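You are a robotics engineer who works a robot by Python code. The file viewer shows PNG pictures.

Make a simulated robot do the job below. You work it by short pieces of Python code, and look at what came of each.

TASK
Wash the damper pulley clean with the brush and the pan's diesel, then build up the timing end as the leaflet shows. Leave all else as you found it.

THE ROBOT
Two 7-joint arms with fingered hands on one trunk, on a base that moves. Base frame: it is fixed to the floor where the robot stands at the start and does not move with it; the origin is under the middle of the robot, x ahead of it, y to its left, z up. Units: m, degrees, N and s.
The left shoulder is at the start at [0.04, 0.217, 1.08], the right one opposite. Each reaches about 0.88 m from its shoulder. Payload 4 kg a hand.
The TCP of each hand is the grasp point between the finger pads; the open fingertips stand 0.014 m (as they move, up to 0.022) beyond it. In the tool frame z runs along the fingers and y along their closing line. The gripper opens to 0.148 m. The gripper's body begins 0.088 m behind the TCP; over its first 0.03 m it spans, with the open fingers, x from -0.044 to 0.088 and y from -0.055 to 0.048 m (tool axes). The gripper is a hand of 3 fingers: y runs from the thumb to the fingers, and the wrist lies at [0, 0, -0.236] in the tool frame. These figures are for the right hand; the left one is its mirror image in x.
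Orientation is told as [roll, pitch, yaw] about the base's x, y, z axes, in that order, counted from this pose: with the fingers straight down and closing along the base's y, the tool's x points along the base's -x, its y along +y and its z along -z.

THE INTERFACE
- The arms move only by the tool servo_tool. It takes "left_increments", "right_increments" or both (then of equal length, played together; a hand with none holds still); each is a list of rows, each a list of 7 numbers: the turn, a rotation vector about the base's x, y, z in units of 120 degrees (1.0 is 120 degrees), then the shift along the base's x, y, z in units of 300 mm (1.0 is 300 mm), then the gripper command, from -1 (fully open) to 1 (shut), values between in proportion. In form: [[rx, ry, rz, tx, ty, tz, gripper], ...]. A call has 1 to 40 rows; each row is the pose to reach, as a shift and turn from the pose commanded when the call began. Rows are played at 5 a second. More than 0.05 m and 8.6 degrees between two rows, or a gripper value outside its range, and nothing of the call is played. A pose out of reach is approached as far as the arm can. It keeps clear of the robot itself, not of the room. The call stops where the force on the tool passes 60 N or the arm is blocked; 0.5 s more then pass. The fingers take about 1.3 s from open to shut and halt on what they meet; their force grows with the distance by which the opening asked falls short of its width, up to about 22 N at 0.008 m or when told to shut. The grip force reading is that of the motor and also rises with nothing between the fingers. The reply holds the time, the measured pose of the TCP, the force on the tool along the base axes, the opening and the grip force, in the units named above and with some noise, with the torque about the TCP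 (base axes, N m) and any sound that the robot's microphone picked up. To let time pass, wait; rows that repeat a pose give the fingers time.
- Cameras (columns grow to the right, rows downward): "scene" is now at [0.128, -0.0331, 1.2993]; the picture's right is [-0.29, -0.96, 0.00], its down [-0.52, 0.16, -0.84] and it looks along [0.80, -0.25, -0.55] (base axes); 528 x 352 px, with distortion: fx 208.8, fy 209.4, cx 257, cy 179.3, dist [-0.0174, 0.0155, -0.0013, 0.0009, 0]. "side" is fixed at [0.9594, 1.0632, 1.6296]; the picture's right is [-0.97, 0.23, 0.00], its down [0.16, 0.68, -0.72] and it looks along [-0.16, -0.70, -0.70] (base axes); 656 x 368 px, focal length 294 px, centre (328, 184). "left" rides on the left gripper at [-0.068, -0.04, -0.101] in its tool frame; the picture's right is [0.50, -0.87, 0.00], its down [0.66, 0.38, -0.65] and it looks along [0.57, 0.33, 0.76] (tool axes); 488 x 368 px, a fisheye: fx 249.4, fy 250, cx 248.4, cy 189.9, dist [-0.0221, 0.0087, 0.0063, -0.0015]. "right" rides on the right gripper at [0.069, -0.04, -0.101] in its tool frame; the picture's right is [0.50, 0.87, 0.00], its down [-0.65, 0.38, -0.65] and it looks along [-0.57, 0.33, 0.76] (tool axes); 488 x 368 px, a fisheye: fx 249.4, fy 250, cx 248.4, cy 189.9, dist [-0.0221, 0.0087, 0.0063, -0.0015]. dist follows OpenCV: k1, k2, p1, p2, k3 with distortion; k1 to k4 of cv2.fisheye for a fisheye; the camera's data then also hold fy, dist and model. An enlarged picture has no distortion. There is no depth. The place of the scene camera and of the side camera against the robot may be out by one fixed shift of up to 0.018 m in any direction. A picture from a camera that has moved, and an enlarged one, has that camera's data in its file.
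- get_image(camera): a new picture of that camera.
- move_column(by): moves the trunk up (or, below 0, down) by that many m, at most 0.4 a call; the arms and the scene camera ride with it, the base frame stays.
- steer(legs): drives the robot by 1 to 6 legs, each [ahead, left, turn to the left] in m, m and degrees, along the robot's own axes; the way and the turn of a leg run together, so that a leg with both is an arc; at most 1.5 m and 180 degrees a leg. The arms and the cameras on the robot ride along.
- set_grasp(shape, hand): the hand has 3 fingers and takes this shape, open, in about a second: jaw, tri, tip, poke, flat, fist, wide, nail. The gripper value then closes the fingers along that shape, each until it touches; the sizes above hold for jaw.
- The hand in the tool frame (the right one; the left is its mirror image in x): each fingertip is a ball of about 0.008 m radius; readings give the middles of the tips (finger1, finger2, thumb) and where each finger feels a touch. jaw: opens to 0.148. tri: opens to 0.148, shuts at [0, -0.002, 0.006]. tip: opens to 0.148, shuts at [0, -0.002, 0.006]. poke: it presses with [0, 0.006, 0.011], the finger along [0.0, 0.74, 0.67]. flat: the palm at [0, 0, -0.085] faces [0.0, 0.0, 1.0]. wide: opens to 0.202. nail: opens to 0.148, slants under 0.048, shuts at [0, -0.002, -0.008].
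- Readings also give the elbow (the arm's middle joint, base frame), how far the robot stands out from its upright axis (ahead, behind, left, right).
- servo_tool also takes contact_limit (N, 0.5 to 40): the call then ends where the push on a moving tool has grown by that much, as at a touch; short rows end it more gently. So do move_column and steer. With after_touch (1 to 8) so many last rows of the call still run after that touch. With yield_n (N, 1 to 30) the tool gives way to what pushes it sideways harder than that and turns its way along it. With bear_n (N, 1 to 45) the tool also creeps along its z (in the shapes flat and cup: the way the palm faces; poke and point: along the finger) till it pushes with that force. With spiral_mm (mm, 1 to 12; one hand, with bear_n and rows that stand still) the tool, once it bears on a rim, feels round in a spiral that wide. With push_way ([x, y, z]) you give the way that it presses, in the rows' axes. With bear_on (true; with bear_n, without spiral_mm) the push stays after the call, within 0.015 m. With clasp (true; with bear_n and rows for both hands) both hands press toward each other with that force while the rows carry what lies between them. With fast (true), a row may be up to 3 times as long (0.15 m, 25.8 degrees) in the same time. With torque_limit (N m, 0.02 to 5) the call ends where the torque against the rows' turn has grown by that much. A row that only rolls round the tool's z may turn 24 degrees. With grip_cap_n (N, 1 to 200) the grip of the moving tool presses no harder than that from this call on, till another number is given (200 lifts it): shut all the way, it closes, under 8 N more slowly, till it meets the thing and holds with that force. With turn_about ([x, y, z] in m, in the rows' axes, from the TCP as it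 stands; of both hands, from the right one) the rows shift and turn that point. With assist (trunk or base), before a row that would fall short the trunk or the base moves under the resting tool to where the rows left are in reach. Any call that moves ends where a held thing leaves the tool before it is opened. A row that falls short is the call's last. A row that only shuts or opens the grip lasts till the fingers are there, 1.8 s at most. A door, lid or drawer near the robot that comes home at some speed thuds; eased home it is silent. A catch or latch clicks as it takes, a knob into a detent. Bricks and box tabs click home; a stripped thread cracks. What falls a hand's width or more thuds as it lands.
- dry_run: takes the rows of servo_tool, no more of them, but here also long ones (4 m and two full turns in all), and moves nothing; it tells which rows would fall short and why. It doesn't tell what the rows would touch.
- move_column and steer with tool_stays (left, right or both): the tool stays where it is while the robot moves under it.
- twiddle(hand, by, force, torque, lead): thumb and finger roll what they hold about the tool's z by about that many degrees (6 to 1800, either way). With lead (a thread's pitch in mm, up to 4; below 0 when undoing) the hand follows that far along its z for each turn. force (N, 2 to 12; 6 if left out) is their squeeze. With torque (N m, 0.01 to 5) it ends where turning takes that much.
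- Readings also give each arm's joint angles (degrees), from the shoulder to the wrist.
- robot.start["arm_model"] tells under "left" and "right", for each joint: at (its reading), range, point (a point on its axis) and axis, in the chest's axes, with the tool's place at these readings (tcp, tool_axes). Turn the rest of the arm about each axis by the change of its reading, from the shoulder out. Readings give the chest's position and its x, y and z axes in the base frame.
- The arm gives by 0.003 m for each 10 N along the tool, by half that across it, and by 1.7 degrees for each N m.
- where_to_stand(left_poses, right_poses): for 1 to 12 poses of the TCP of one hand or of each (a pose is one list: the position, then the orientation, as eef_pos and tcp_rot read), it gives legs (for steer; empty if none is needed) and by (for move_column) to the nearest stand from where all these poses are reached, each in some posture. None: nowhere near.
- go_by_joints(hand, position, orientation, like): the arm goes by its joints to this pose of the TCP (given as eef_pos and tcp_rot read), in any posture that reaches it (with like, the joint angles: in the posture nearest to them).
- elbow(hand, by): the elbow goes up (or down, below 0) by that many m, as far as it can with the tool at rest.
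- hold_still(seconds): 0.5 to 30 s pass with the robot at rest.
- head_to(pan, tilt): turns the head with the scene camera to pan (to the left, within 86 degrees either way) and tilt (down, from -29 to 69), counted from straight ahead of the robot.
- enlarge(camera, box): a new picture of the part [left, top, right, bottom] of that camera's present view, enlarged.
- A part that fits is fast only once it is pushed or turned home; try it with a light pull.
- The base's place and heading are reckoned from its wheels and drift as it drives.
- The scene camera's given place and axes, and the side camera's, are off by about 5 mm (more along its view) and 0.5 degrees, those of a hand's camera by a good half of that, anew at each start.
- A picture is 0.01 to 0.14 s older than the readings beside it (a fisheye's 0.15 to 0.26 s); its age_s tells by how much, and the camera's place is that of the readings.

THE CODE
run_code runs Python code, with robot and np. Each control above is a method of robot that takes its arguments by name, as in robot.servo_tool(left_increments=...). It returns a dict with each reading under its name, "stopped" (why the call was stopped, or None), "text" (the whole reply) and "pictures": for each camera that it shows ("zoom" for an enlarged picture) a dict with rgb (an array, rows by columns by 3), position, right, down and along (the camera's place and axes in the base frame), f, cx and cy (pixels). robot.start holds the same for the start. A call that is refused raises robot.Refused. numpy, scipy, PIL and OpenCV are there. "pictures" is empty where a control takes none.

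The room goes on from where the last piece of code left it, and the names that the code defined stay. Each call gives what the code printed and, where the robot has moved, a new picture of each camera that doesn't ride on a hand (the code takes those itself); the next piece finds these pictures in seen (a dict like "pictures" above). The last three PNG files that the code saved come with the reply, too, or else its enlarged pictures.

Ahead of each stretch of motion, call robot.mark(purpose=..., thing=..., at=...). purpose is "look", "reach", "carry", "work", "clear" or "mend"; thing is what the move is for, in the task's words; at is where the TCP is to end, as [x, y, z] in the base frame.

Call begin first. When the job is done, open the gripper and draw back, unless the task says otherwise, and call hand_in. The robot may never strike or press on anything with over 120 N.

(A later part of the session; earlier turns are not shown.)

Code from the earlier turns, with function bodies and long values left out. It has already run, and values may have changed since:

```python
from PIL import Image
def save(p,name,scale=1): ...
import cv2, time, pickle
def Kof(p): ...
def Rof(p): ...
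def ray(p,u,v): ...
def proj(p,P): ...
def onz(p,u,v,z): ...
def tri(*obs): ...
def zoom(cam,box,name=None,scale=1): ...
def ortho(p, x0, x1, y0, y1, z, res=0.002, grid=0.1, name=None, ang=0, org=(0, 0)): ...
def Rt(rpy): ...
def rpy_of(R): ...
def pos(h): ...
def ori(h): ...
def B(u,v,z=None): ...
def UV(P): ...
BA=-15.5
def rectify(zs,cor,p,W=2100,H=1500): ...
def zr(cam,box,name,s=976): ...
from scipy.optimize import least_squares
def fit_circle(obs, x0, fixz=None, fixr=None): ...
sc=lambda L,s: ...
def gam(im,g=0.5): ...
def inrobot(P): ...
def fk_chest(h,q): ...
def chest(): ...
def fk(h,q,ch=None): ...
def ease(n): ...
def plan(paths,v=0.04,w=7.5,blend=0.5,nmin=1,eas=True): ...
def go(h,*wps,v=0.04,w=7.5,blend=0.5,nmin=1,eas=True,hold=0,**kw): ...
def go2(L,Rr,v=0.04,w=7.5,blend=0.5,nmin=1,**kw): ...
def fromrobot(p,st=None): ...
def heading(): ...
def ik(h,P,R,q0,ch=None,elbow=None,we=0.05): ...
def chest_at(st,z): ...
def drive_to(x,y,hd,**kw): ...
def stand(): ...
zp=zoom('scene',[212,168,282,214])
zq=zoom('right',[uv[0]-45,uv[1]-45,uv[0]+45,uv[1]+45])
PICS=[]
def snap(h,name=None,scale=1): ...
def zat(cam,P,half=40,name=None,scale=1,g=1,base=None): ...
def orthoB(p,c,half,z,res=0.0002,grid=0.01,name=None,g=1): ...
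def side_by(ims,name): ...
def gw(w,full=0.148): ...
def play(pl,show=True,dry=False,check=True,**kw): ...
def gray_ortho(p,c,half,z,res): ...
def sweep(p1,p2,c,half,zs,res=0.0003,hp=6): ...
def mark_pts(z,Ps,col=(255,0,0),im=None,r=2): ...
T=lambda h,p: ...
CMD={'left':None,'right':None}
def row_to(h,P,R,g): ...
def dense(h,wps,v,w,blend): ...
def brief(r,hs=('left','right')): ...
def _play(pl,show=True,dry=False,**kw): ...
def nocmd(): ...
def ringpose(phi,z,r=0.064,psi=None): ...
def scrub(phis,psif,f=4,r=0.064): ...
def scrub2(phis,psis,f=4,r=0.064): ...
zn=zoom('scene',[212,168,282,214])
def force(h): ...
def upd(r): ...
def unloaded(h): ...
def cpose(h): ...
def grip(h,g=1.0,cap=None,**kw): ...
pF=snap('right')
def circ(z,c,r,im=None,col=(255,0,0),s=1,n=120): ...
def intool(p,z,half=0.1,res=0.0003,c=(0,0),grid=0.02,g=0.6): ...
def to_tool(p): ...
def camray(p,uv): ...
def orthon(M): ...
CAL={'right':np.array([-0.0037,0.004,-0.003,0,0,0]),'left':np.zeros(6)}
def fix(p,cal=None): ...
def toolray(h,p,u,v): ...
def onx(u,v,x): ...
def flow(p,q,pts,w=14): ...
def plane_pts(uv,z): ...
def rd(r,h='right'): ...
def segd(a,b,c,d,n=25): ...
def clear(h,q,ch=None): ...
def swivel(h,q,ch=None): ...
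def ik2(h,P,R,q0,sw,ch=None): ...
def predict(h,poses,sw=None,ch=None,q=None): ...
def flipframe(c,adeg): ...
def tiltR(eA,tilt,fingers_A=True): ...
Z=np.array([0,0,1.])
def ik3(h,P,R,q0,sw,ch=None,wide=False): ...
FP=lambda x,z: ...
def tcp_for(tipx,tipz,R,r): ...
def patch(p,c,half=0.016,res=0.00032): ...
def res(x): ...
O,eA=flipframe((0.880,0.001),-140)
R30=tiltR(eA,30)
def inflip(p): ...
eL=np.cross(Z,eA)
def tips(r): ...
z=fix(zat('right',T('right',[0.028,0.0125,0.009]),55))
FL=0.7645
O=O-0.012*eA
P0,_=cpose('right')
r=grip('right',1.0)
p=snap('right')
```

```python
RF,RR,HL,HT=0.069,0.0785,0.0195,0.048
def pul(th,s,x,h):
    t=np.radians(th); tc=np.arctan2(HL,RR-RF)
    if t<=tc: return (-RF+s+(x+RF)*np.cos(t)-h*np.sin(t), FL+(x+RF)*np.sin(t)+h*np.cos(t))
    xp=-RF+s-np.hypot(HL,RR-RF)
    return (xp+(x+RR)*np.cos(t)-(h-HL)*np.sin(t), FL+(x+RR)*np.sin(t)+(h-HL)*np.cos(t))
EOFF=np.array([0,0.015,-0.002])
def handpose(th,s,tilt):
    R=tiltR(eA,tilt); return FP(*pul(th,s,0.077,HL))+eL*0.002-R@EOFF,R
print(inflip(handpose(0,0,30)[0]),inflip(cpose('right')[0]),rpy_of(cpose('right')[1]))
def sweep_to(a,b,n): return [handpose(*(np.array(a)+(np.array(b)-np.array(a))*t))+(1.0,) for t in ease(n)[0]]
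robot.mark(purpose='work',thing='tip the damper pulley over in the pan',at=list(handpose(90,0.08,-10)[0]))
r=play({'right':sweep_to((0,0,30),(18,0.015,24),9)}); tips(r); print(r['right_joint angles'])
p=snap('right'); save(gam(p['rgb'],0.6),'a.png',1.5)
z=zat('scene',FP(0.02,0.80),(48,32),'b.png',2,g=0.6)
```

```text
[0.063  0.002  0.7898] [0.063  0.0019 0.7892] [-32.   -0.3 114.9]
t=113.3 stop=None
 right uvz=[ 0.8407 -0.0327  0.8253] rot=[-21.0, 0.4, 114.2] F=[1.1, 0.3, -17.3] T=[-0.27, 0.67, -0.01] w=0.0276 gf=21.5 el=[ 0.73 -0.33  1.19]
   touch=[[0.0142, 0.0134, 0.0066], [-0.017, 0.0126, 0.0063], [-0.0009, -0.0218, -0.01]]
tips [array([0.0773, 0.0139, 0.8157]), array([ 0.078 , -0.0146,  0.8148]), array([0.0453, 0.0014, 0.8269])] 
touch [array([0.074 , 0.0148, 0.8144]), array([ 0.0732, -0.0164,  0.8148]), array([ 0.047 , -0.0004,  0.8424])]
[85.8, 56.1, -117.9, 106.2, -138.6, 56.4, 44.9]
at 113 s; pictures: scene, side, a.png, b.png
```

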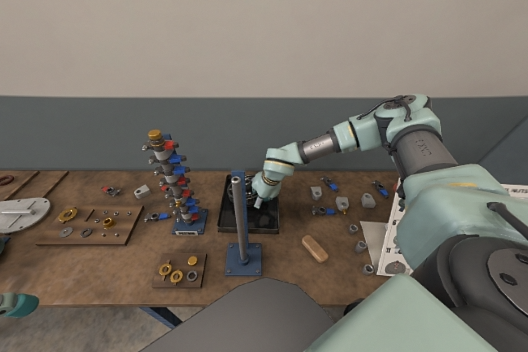

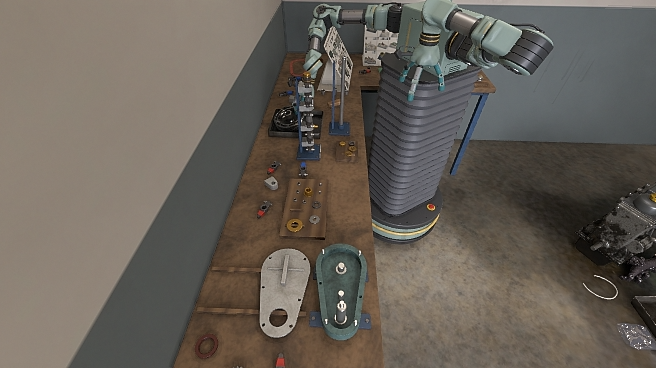

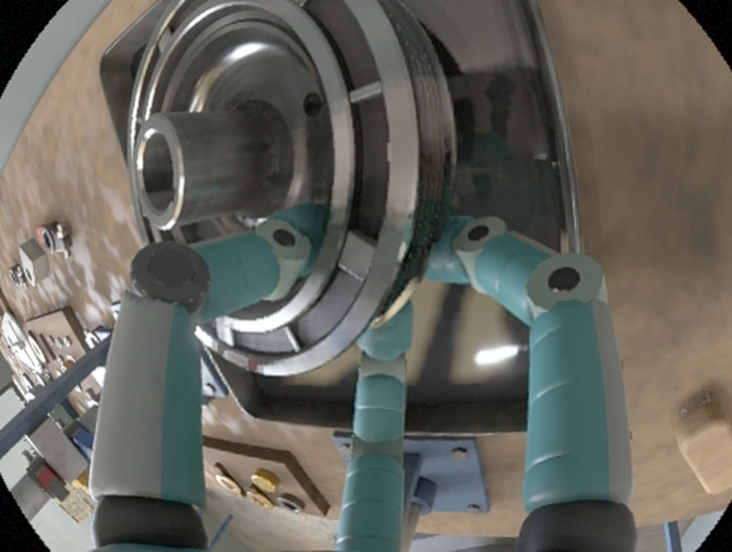

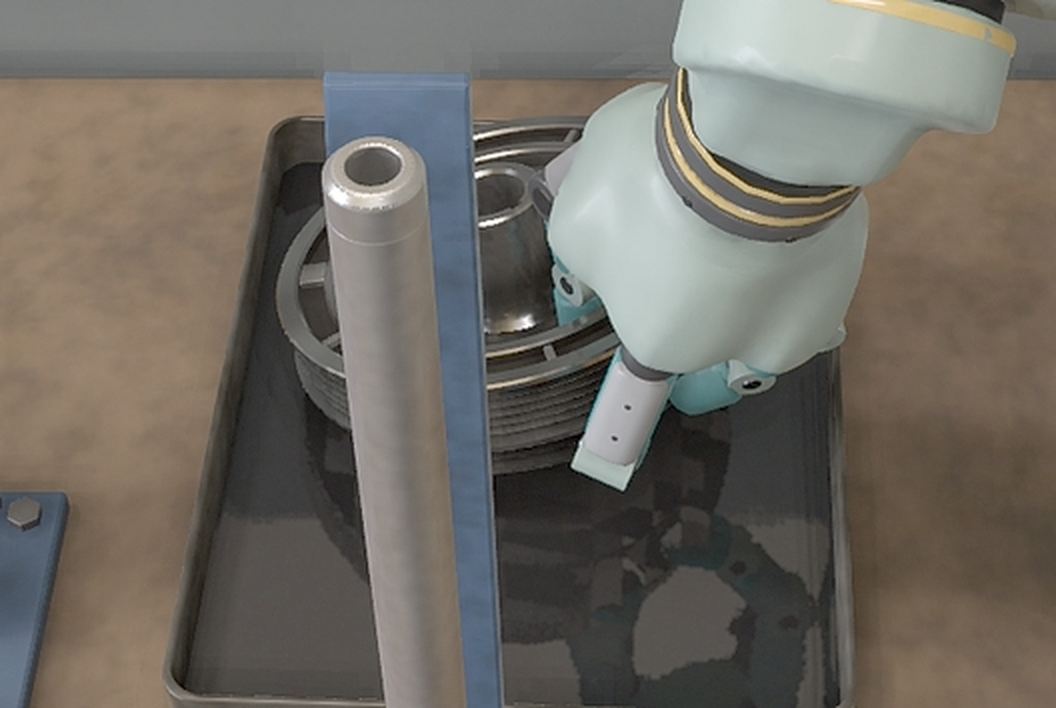

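```python
def handpose(th,s,tilt,lat=0.002):
    R=tiltR(eA,tilt); return FP(*pul(th,s,0.077,HL))+eL*lat-R@EOFF,R
def sweep_via(W,n):
    W=np.array(W,float); t=ease(n)[0]*(len(W)-1)
    return [handpose(*[np.interp(x,np.arange(len(W)),W[:,k]) for k in range(W.shape[1])])+(1.0,) for x in t]
CMD['right']=(CMD['right'][0],unloaded('right')[1]); print(rpy_of(CMD['right'][1]))
r=play({'right':sweep_via([(18,0.015,22,0.002),(36,0.07,10,-0.006),(54,0.135,-4,-0.016)],16)}); tips(r); print(r['right_joint angles'])
p=snap('right'); save(gam(p['rgb'],0.6),'a.png',1.5)
z=zat('scene',FP(0.07,0.83),(48,32),'b.png',2,g=0.6)
```

```text
[-22.2271   0.4483 114.2079]
t=117.6 stop=None
 right uvz=[ 0.7861 -0.0553  0.8909] rot=[4.0, -0.4, 114.3] F=[1.6, 0.5, -22.2] T=[-0.41, 0.8, 0.01] w=0.0265 gf=21.8 el=[ 0.74 -0.3   1.25]
   touch=[[0.006, 0.0123, 0.0053], [-0.007, 0.0121, 0.0037], [-0.0003, -0.0254, -0.0038]]
tips [array([ 0.1359, -0.0092,  0.8922]), array([ 0.136 , -0.0245,  0.8913]), array([ 0.0962, -0.0169,  0.8815])] 
touch [array([ 0.1328, -0.0113,  0.8864]), array([ 0.1325, -0.0243,  0.8881]), array([ 0.0946, -0.0174,  0.8929])]
[99.6, 51.1, -121.9, 103.8, -109.3, 79.6, 20.5]
at 118 s; pictures: scene, side, a.png, b.png
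```

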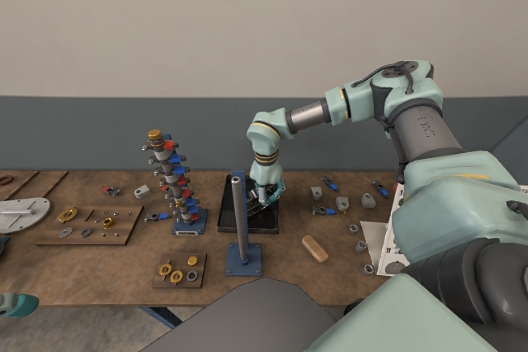

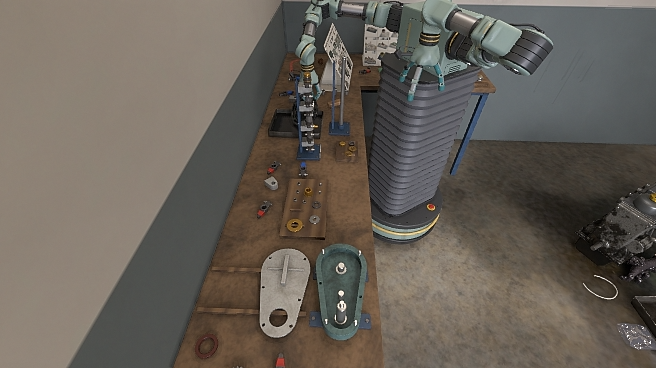

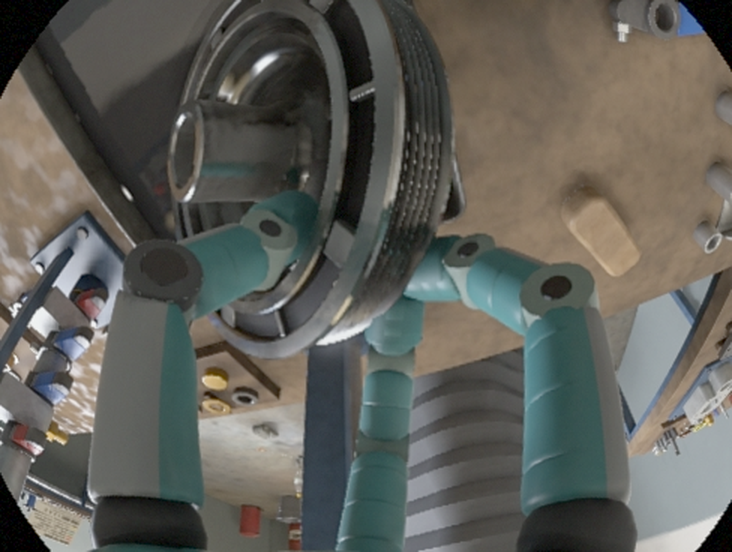

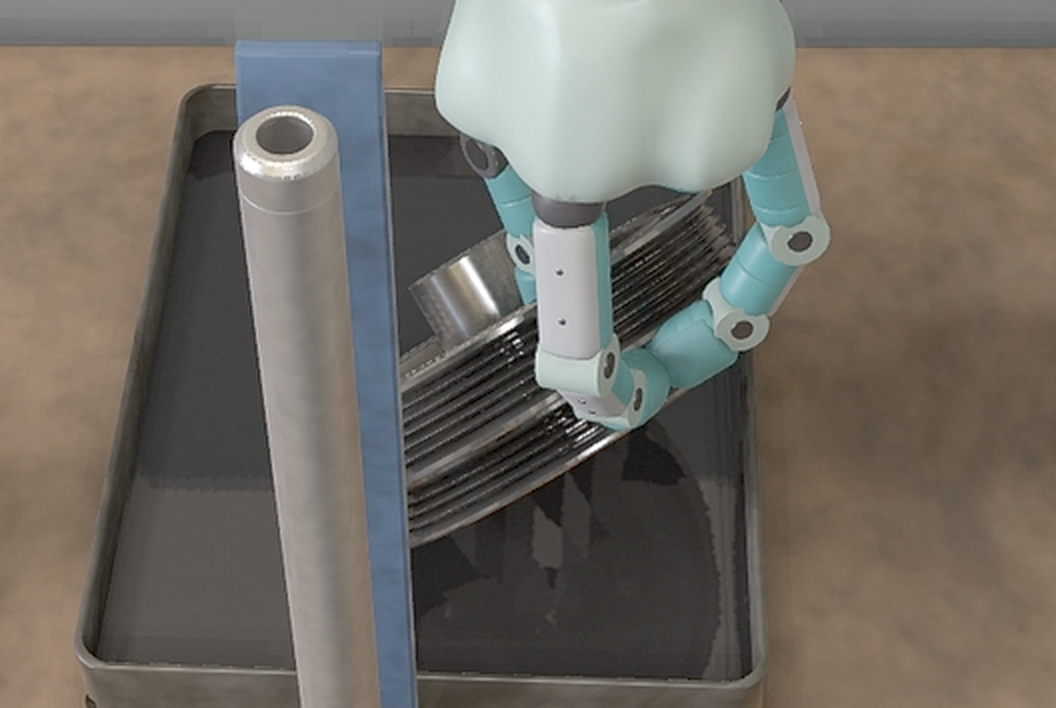

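```python
P0,R_=cpose('right'); print(inflip(P0),rpy_of(R_))
r=go('right',(P0-Z*0.022,R_),v=0.003,contact_limit=9); tips(r); print(inflip(pos('right')))
z=zat('side',FP(0.07,0.83),(27,15),'b.png',1.6,g=0.6)
```

```text
[ 0.1202 -0.0172  0.8975] [  4.    0.  114.5]
t=119.3 stop=stopped in row 6 (right hand): the force on the tool changed by as much as was asked; the commanded pose now lies on the row's line, as far along as the tool got
 right uvz=[ 0.7869 -0.055   0.8857] rot=[3.4, -0.5, 114.4] F=[1.0, 1.3, -19.9] T=[-0.26, 0.62, -0.01] w=0.0269 gf=22.5 el=[ 0.74 -0.3   1.24]
   touch=[[0.006, 0.0116, 0.0039], [-0.0072, 0.0125, 0.0025], [-0.0009, -0.0252, -0.0044]]
  stopped in row 6 (right hand): the force on the tool changed by as much as was asked; the commanded pose now lies on the row's line, as far along as the tool got
tips [array([ 0.1351, -0.0088,  0.8869]), array([ 0.135 , -0.0236,  0.8866]), array([ 0.0958, -0.0171,  0.8766])] 
touch [array([ 0.1311, -0.011 ,  0.8824]), array([ 0.1319, -0.0242,  0.884 ]), array([ 0.0939, -0.0178,  0.8886])]
[ 0.1193 -0.0169  0.8857]
at 119 s; pictures: scene, side, b.png
```

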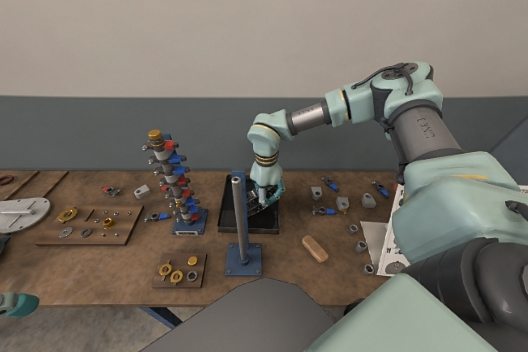

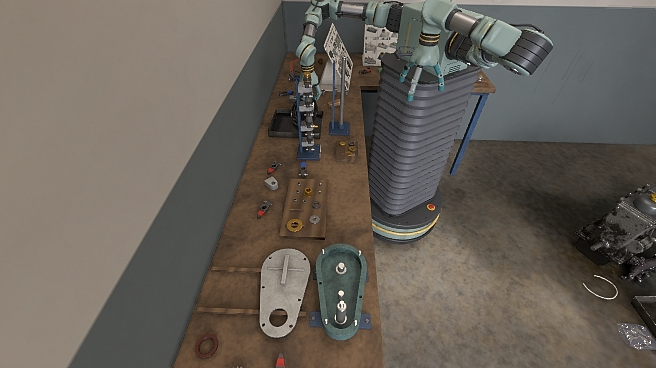

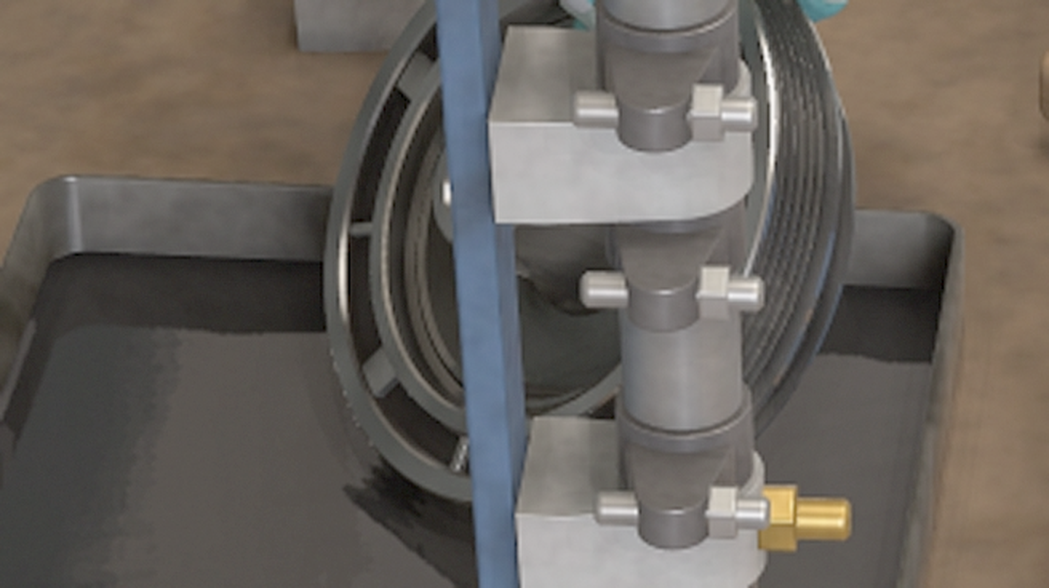

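```python
def hp2(th,s,tilt,lat,xt=0.064,ht=0.025,dz=0): return FP(*pul(th,s,xt,ht))+eL*lat+Z*dz,tiltR(eA,tilt)
def via2(W,n,g=1.0):
    W=np.array(W,float); t=ease(n)[0]*(len(W)-1)
    return [hp2(*[np.interp(x,np.arange(len(W)),W[:,k]) for k in range(W.shape[1])])+(g,) for x in t]
P0,R_=cpose('right'); print(inflip(P0),inflip(hp2(53,0.128,-4,-0.017)[0]))
r=play({'right':via2([(53,0.128,-4,-0.017,0.064,0.025,0.004),(62,0.155,-13,-0.019,0.064,0.025,0.002),(73,0.16,-22,-0.019,0.064,0.025,0.0)],10)}); tips(r); print(inflip(pos('right')),r['right_joint angles'])
p=snap('right'); save(gam(p['rgb'],0.6),'a.png',1.5)
z=zat('scene',FP(0.08,0.83),(42,28),'b.png',2,g=0.6)
```

```text
[ 0.1193 -0.0168  0.8916] [ 0.1191 -0.017   0.8858]
t=121.8 stop=None
 right uvz=[ 0.7946 -0.0447  0.9004] rot=[22.6, 0.2, 114.4] F=[-1.8, -1.8, -5.0] T=[-0.11, 0.07, -0.04] w=0.0272 gf=22.1 el=[ 0.75 -0.21  1.25]
   touch=[[0.0064, 0.0132, 0.0002], [-0.0082, 0.0125, -0.0013], [0.0002, -0.0246, -0.0072]]
tips [array([ 0.1209, -0.0136,  0.9061]), array([ 0.1216, -0.0271,  0.906 ]), array([ 0.0893, -0.0193,  0.8858])] 
touch [array([ 0.119 , -0.0135,  0.9053]), array([ 0.1178, -0.0281,  0.9064]), array([ 0.0813, -0.0196,  0.8976])]
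[ 0.1067 -0.0199  0.9004] [98.1, 37.7, -125.2, 80.3, -96.1, 97.7, -2.8]
at 122 s; pictures: scene, side, a.png, b.png
```

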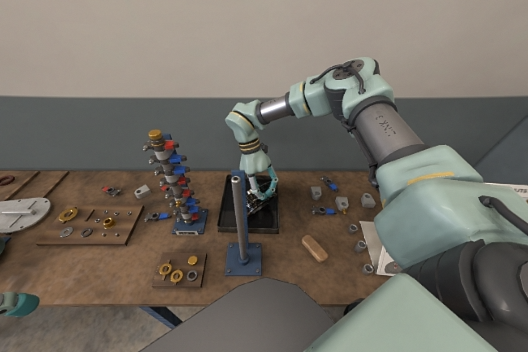

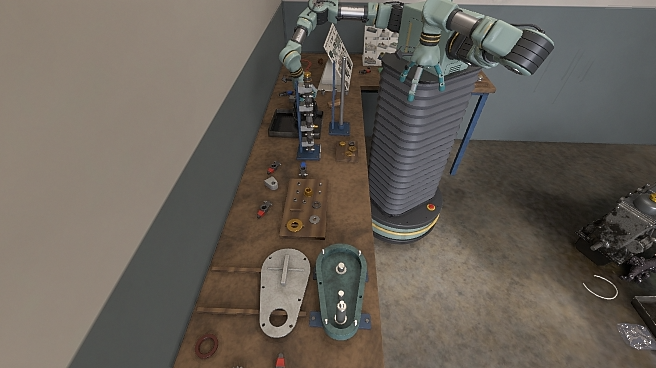

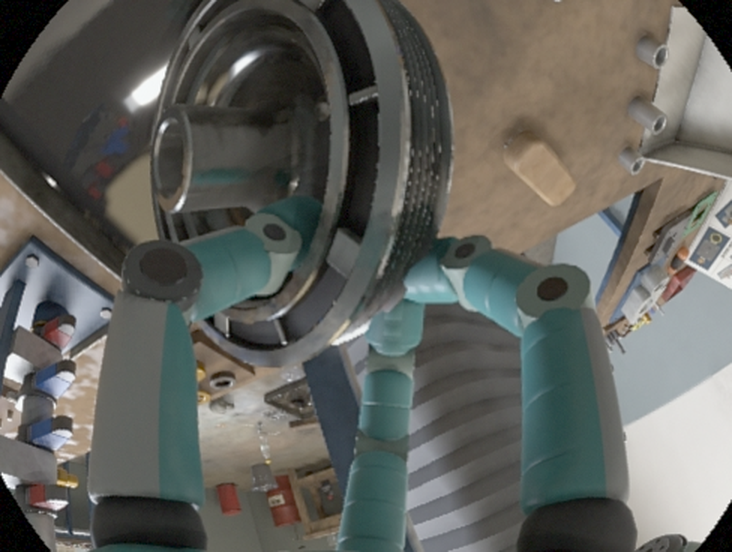

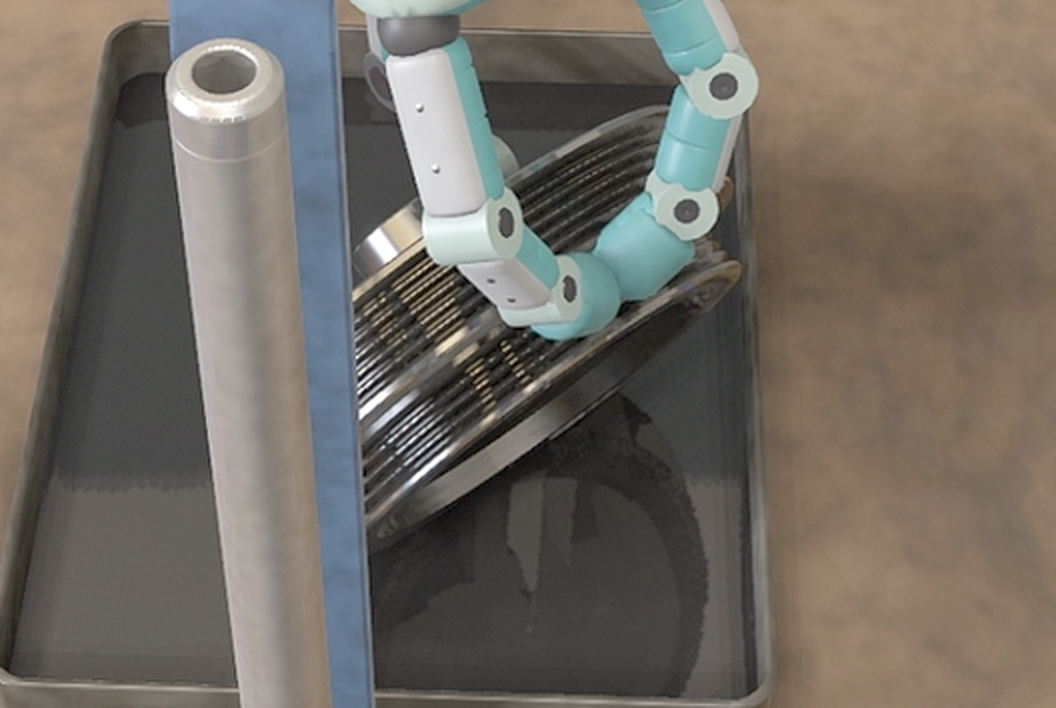

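```python
def fit_disc(p,sets,c0,n0):
    # sets: [(radius, offset along n, pts)]
    def unp(x):
        n=np.array(n0)+x[3]*eL+x[4]*np.cross(eL,n0); return np.array(c0)+x[:3],n/np.linalg.norm(n)
    def res(x):
        c,n=unp(x); o=[]
        for rr,off,pts in sets:
            a=np.cross(n,eL); a/=np.linalg.norm(a); b=np.cross(n,a); t=np.linspace(0,2*np.pi,1500)
            uv=proj(p,c+off*n+rr*(np.cos(t)[:,None]*a+np.sin(t)[:,None]*b))
            for q in pts: o.append(np.min(np.linalg.norm(uv-q,axis=1)))
        return np.array(o)
    s=least_squares(res,np.zeros(5),x_scale=[0.002]*3+[0.03]*2,diff_step=None); return unp(s.x)+(np.abs(s.fun).max(),)
def draw_disc(p,c,n,circs,s=2,im=None):
    im=np.array(Image.fromarray(gam(p['rgb'],0.6)).resize((int(p['rgb'].shape[1]*s),int(p['rgb'].shape[0]*s)),Image.LANCZOS)) if im is None else im
    a=np.cross(n,eL); a/=np.linalg.norm(a); b=np.cross(n,a); t=np.linspace(0,2*np.pi,100)
    for rr,off in circs:
        for u,v in proj(p,c+off*n+rr*(np.cos(t)[:,None]*a+np.sin(t)[:,None]*b)):
            if abs(u)<3000 and abs(v)<3000: cv2.circle(im,(int((u+.5)*s),int((v+.5)*s)),1,(255,0,0),-1)
    return im
pK=fix(PICS[-1]); th=np.radians(68); n0=-np.sin(th)*eA+np.cos(th)*Z
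c,n,e=fit_disc(pK,[(0.0785,0,sc([(153,150),(165,80),(205,10),(260,364),(215,348),(310,350),(360,290),(395,200),(403,120),(385,30)],1.5)),(0.018,0.022,sc([(172,105),(173,211),(154,157),(191,157)],1.5))],FP(*pul(68,0.16,0,0.048))-0.019*eL,n0)
print(inflip(c),'theta',np.degrees(np.arctan2(-n@eA,n[2])),'side',n@eL,e)
save(draw_disc(pK,c,n,[(0.0785,0),(0.018,0.022),(0.052,0),(0.0785,-0.028)]),'a.png')
```

```text
[ 0.0613 -0.0225  0.8495] theta 66.85495272715023 side 0.04582619806827058 2.0179203172308955
at 122 s; pictures: a.png
```

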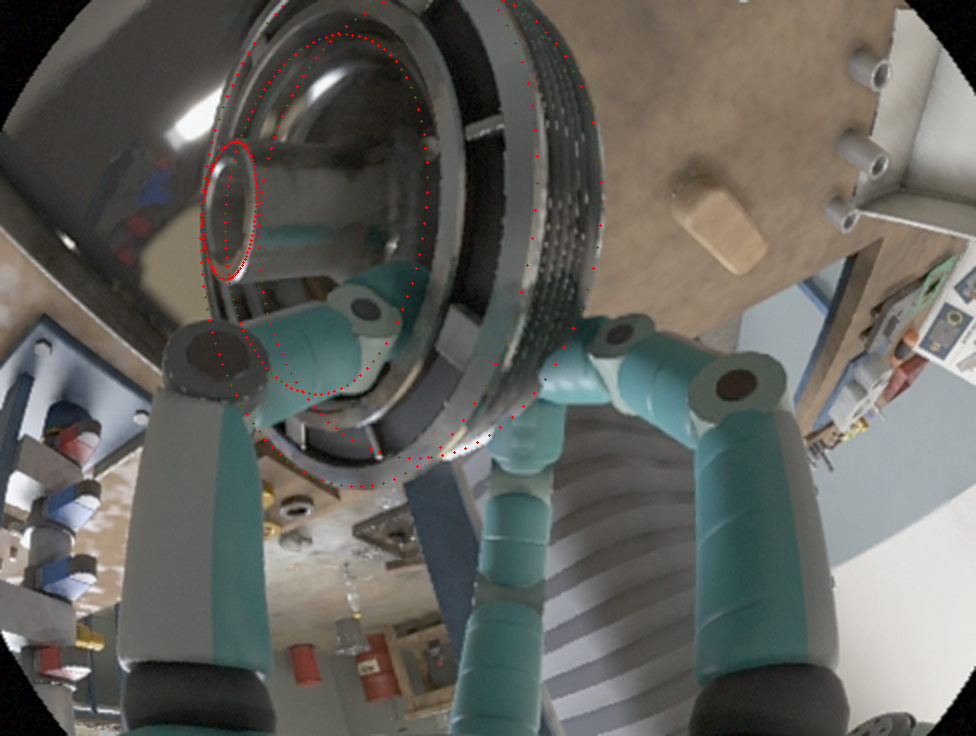

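```python
s0=0.0569+RF+np.hypot(HL,RR-RF)
def topul(P,th,s):
    q=inflip(P); x0,z0=pul(th,s,0,0); t=np.radians(th); dx,dz=q[0]-x0,q[2]-z0
    return dx*np.cos(t)+dz*np.sin(t),-dx*np.sin(t)+dz*np.cos(t)
xt,ht=topul(pos('right'),67,s0); print(s0,xt,ht)
r=play({'right':via2([(67,s0,-22,-0.0195,xt,ht,0),(79,s0,-33,-0.0195,xt,ht,-0.001)],6)}); tips(r)
xf,hf=topul(T('right',[0,0.013,0.0]),78,s0); print(xf,hf)
def hp3(th,tilt,x,h):
    R=tiltR(eA,tilt); return FP(*pul(th,s0,x,h))-0.0195*eL-R@np.array([0,0.013,0.0]),R,1.0
r=grip('right',1.0,cap=5,show=False)
r=play({'right':[hp3(78+12*t,-33+9*t,xf-0.002*t,hf) for t in ease(8)[0]]}); tips(r)
p=snap('right'); save(gam(p['rgb'],0.6),'a.png',1.5)
z=zat('scene',FP(0.07,0.84)-0.02*eL,(42,28),'b.png',2,g=0.6)
```

```text
0.14759101196348387 0.06607289406836817 0.026717109482176874
t=123.7 stop=None
 right uvz=[ 0.8171 -0.0256  0.9071] rot=[33.9, 0.0, 114.6] F=[-3.2, -3.0, -0.4] T=[-0.2, 0.32, 0.03] w=0.0271 gf=21.9 el=[ 0.74 -0.13  1.21]
   touch=[[0.0048, 0.014, 0.0026], [-0.0069, 0.0143, 0.0003], [0.0, -0.0235, -0.0065]]
tips [array([ 0.0916, -0.0137,  0.9159]), array([ 0.0916, -0.0271,  0.9162]), array([ 0.0635, -0.0203,  0.8903])] 
touch [array([ 0.0903, -0.0152,  0.9128]), array([ 0.0893, -0.0269,  0.9148]), array([ 0.0541, -0.0201,  0.8994])]
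0.07454354237195686 0.02022873553770787
t=126.7 stop=None
 right uvz=[ 0.8426 -0.0005  0.915 ] rot=[24.6, -0.1, 114.6] F=[0.3, 0.0, 9.7] T=[-0.12, 0.19, 0.01] w=0.0302 gf=4.4 el=[ 0.74 -0.14  1.23]
   touch=[[0.0144, 0.0138, 0.0101], [-0.014, 0.0145, 0.0098], [0.0003, -0.0216, 0.0105]]
tips [array([ 0.0612, -0.0089,  0.9202]), array([ 0.0611, -0.0356,  0.9208]), array([ 0.0216, -0.0221,  0.8967])] 
touch [array([ 0.0583, -0.0085,  0.9115]), array([ 0.0589, -0.0369,  0.9121]), array([ 0.0263, -0.0227,  0.8965])]
at 127 s; pictures: scene, side, a.png, b.png
```

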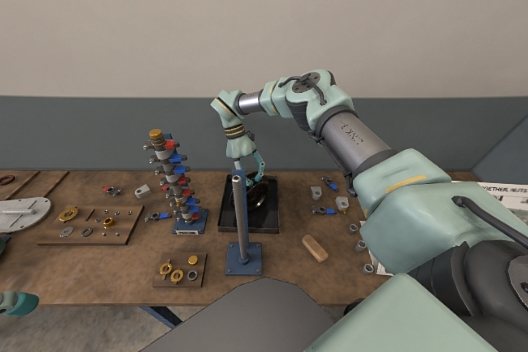

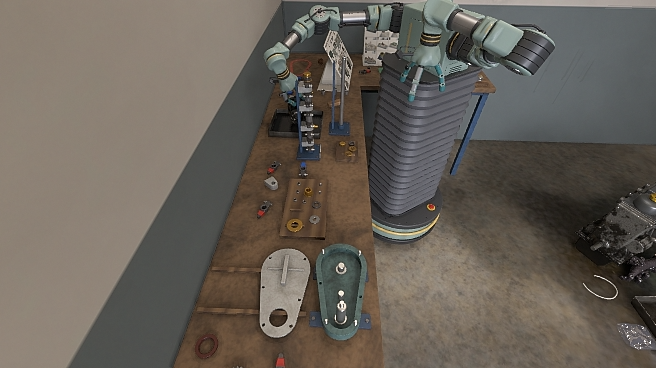

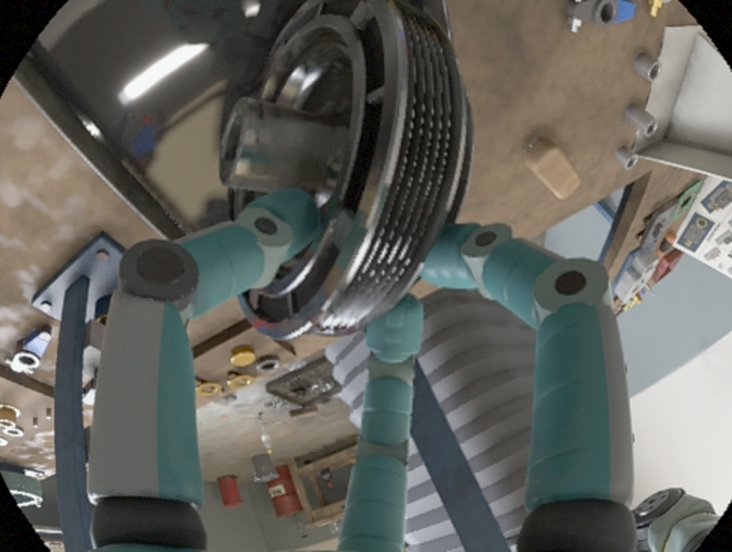

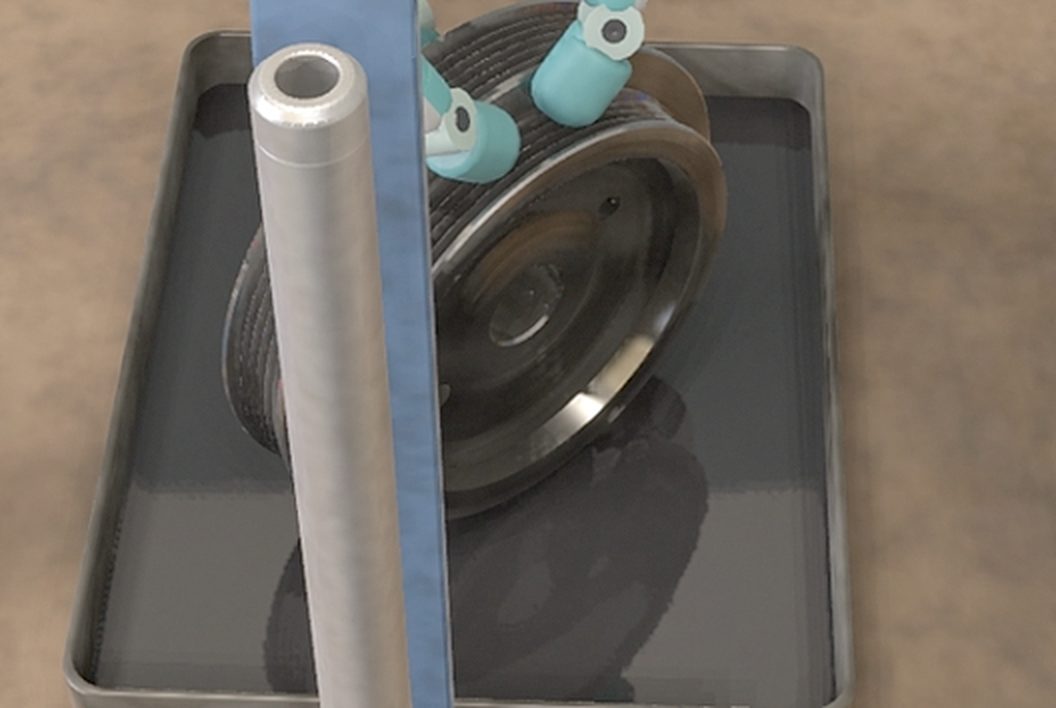

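```python
z=zat('scene',FP(0.075,0.84)-0.02*eL,(27,18)); save(gam(z['rgb'],0.45),'a.png',2.4)
pK=fix(PICS[-1]); th=np.radians(88); n0=-np.sin(th)*eA+np.cos(th)*Z
c,n,e=fit_disc(pK,[(0.0785,0,sc([(257,98),(290,25),(232,215),(243,300),(280,339),(330,305),(370,235),(395,160),(404,90),(395,25)],1.5)),(0.018,0.022,sc([(243,98),(232,188),(221,150),(250,140)],1.5))],FP(0.028,0.843)-0.022*eL,n0)
print(inflip(c),'theta',np.degrees(np.arctan2(-n@eA,n[2])),'side',n@eL,e)
save(draw_disc(pK,c,n,[(0.0785,0),(0.018,0.022),(0.052,0),(0.0785,-0.028)],s=1.5),'b.png')
```

```text
[ 0.0274 -0.0237  0.848 ] theta 88.66302772714933 side -0.04537033650285914 2.5974488817993975
at 127 s; pictures: a.png, b.png
```

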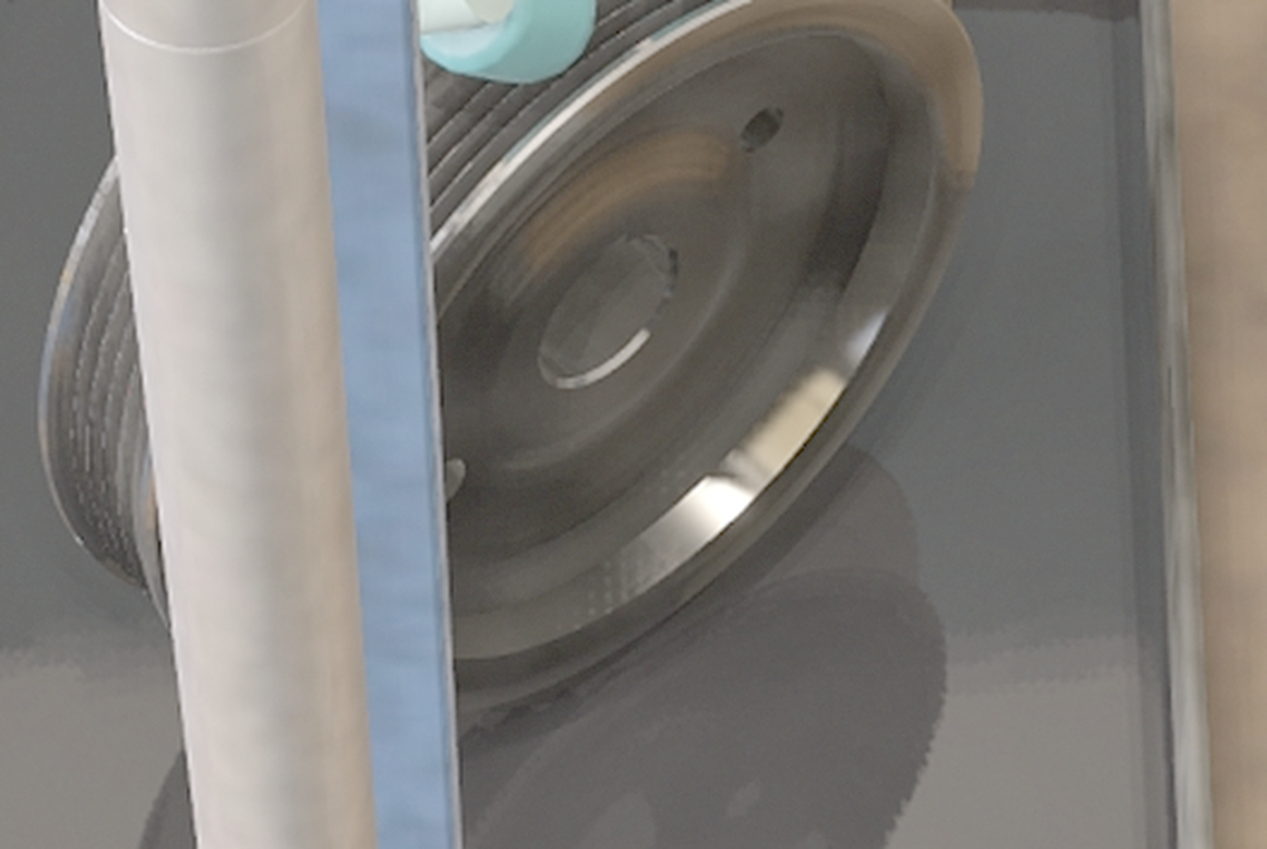

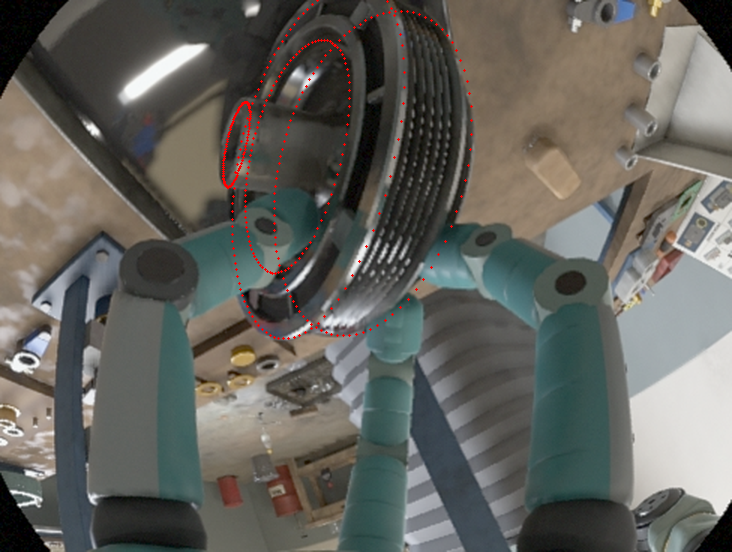

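```python
def polar(p,c,z,r0=0.045,r1=0.085,n=1440,m=160):
    a=np.radians(np.linspace(0,360,n,endpoint=False)); rr=np.linspace(r1,r0,m)
    A,Rr_=np.meshgrid(a,rr); U=c[0]+Rr_*np.cos(A); V=c[1]+Rr_*np.sin(A)
    cs,sn=np.cos(np.radians(BA)),np.sin(np.radians(BA))
    P=np.stack([cs*U-sn*V,sn*U+cs*V,np.full(U.shape,z)],-1).reshape(-1,3)
    uv=proj(p,P).reshape(m,n,2).astype(np.float32); return cv2.remap(np.ascontiguousarray(p['rgb']),uv[...,0],uv[...,1],cv2.INTER_LINEAR)
A=polar(zp,(0.891,-0.0085),0.8215); Bq=polar(zn,(0.891,-0.0085),0.8215)
C=polar(zq,(0.890,-0.004),0.82); D=polar(pF['raw'] and pF if 'raw' in pF else pF,(0.8935,-0.0063),0.819)
Image.fromarray(gam(np.concatenate([A,Bq,C,D],0),0.5)).save('a.png')
for ph in (185,217,253,289,325,358):
    sl=(slice(76,92),slice(int(ph*4-24),min(int(ph*4+24),1440)))
    print(ph,A[sl].mean((0,1)).round(1),Bq[sl].mean((0,1)).round(1))
z=zat('side',FP(0.03,0.845)-0.02*eL,(27,15),'b.png',1.8,g=0.5)
```

```text
185 [23.2 20.2 16.5] [19.4 16.6 13.7]
217 [25.  21.5 18.1] [22.2 19.2 16.2]
253 [28.6 26.1 22.4] [19.7 17.9 15.3]
289 [40.4 37.1 34.4] [27.5 25.7 23.6]
325 [47.7 45.6 42.4] [44.3 43.  40.3]
358 [51.7 49.4 45.1] [53.2 51.9 47.8]
at 127 s; pictures: a.png, b.png
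```

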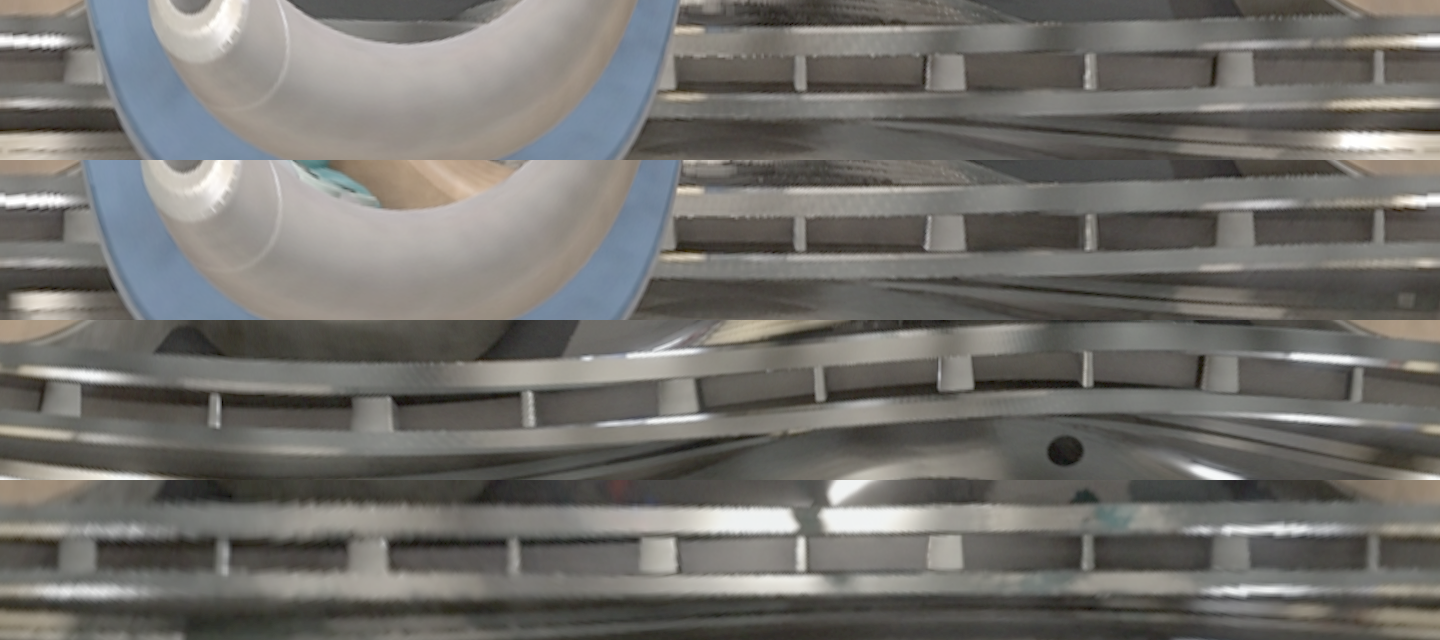

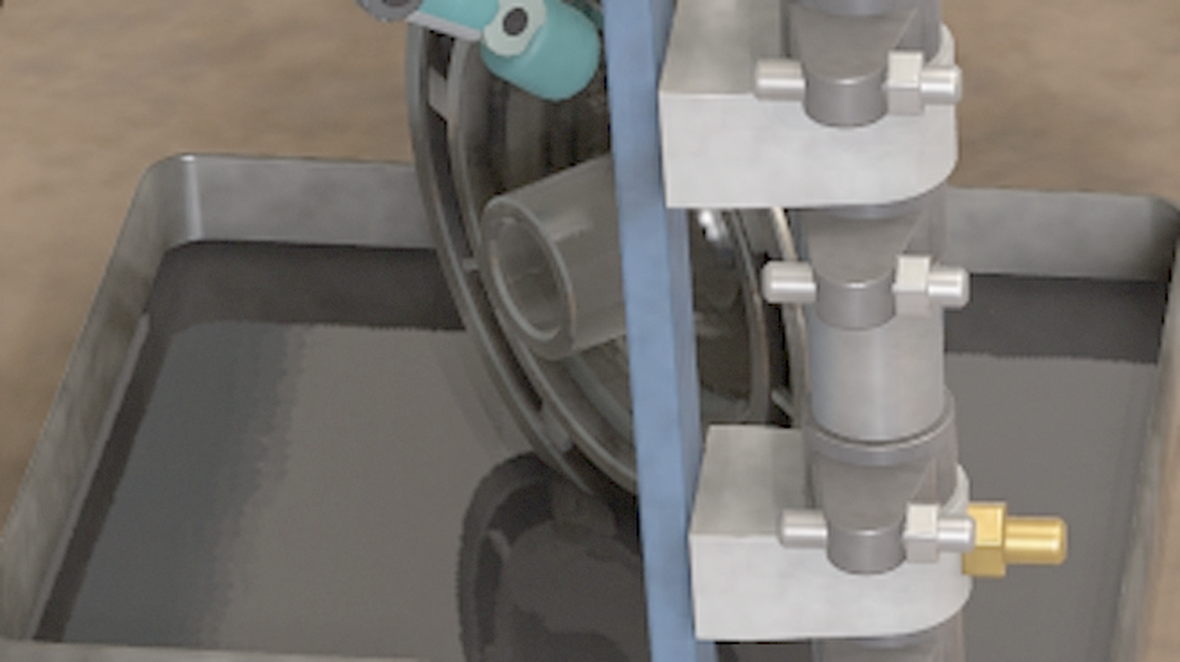

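```python
z=zoom('right',[235,20,335,120]); save(gam(z['rgb'],0.5),'a.png',2)
z=zoom('right',[150,10,270,130]); save(gam(z['rgb'],0.5),'b.png',2)
z=zoom('left',[140,200,300,310]); save(gam(z['rgb'],0.7),'c.png',2)
```

```text
at 127 s; pictures: a.png, b.png, c.png
```

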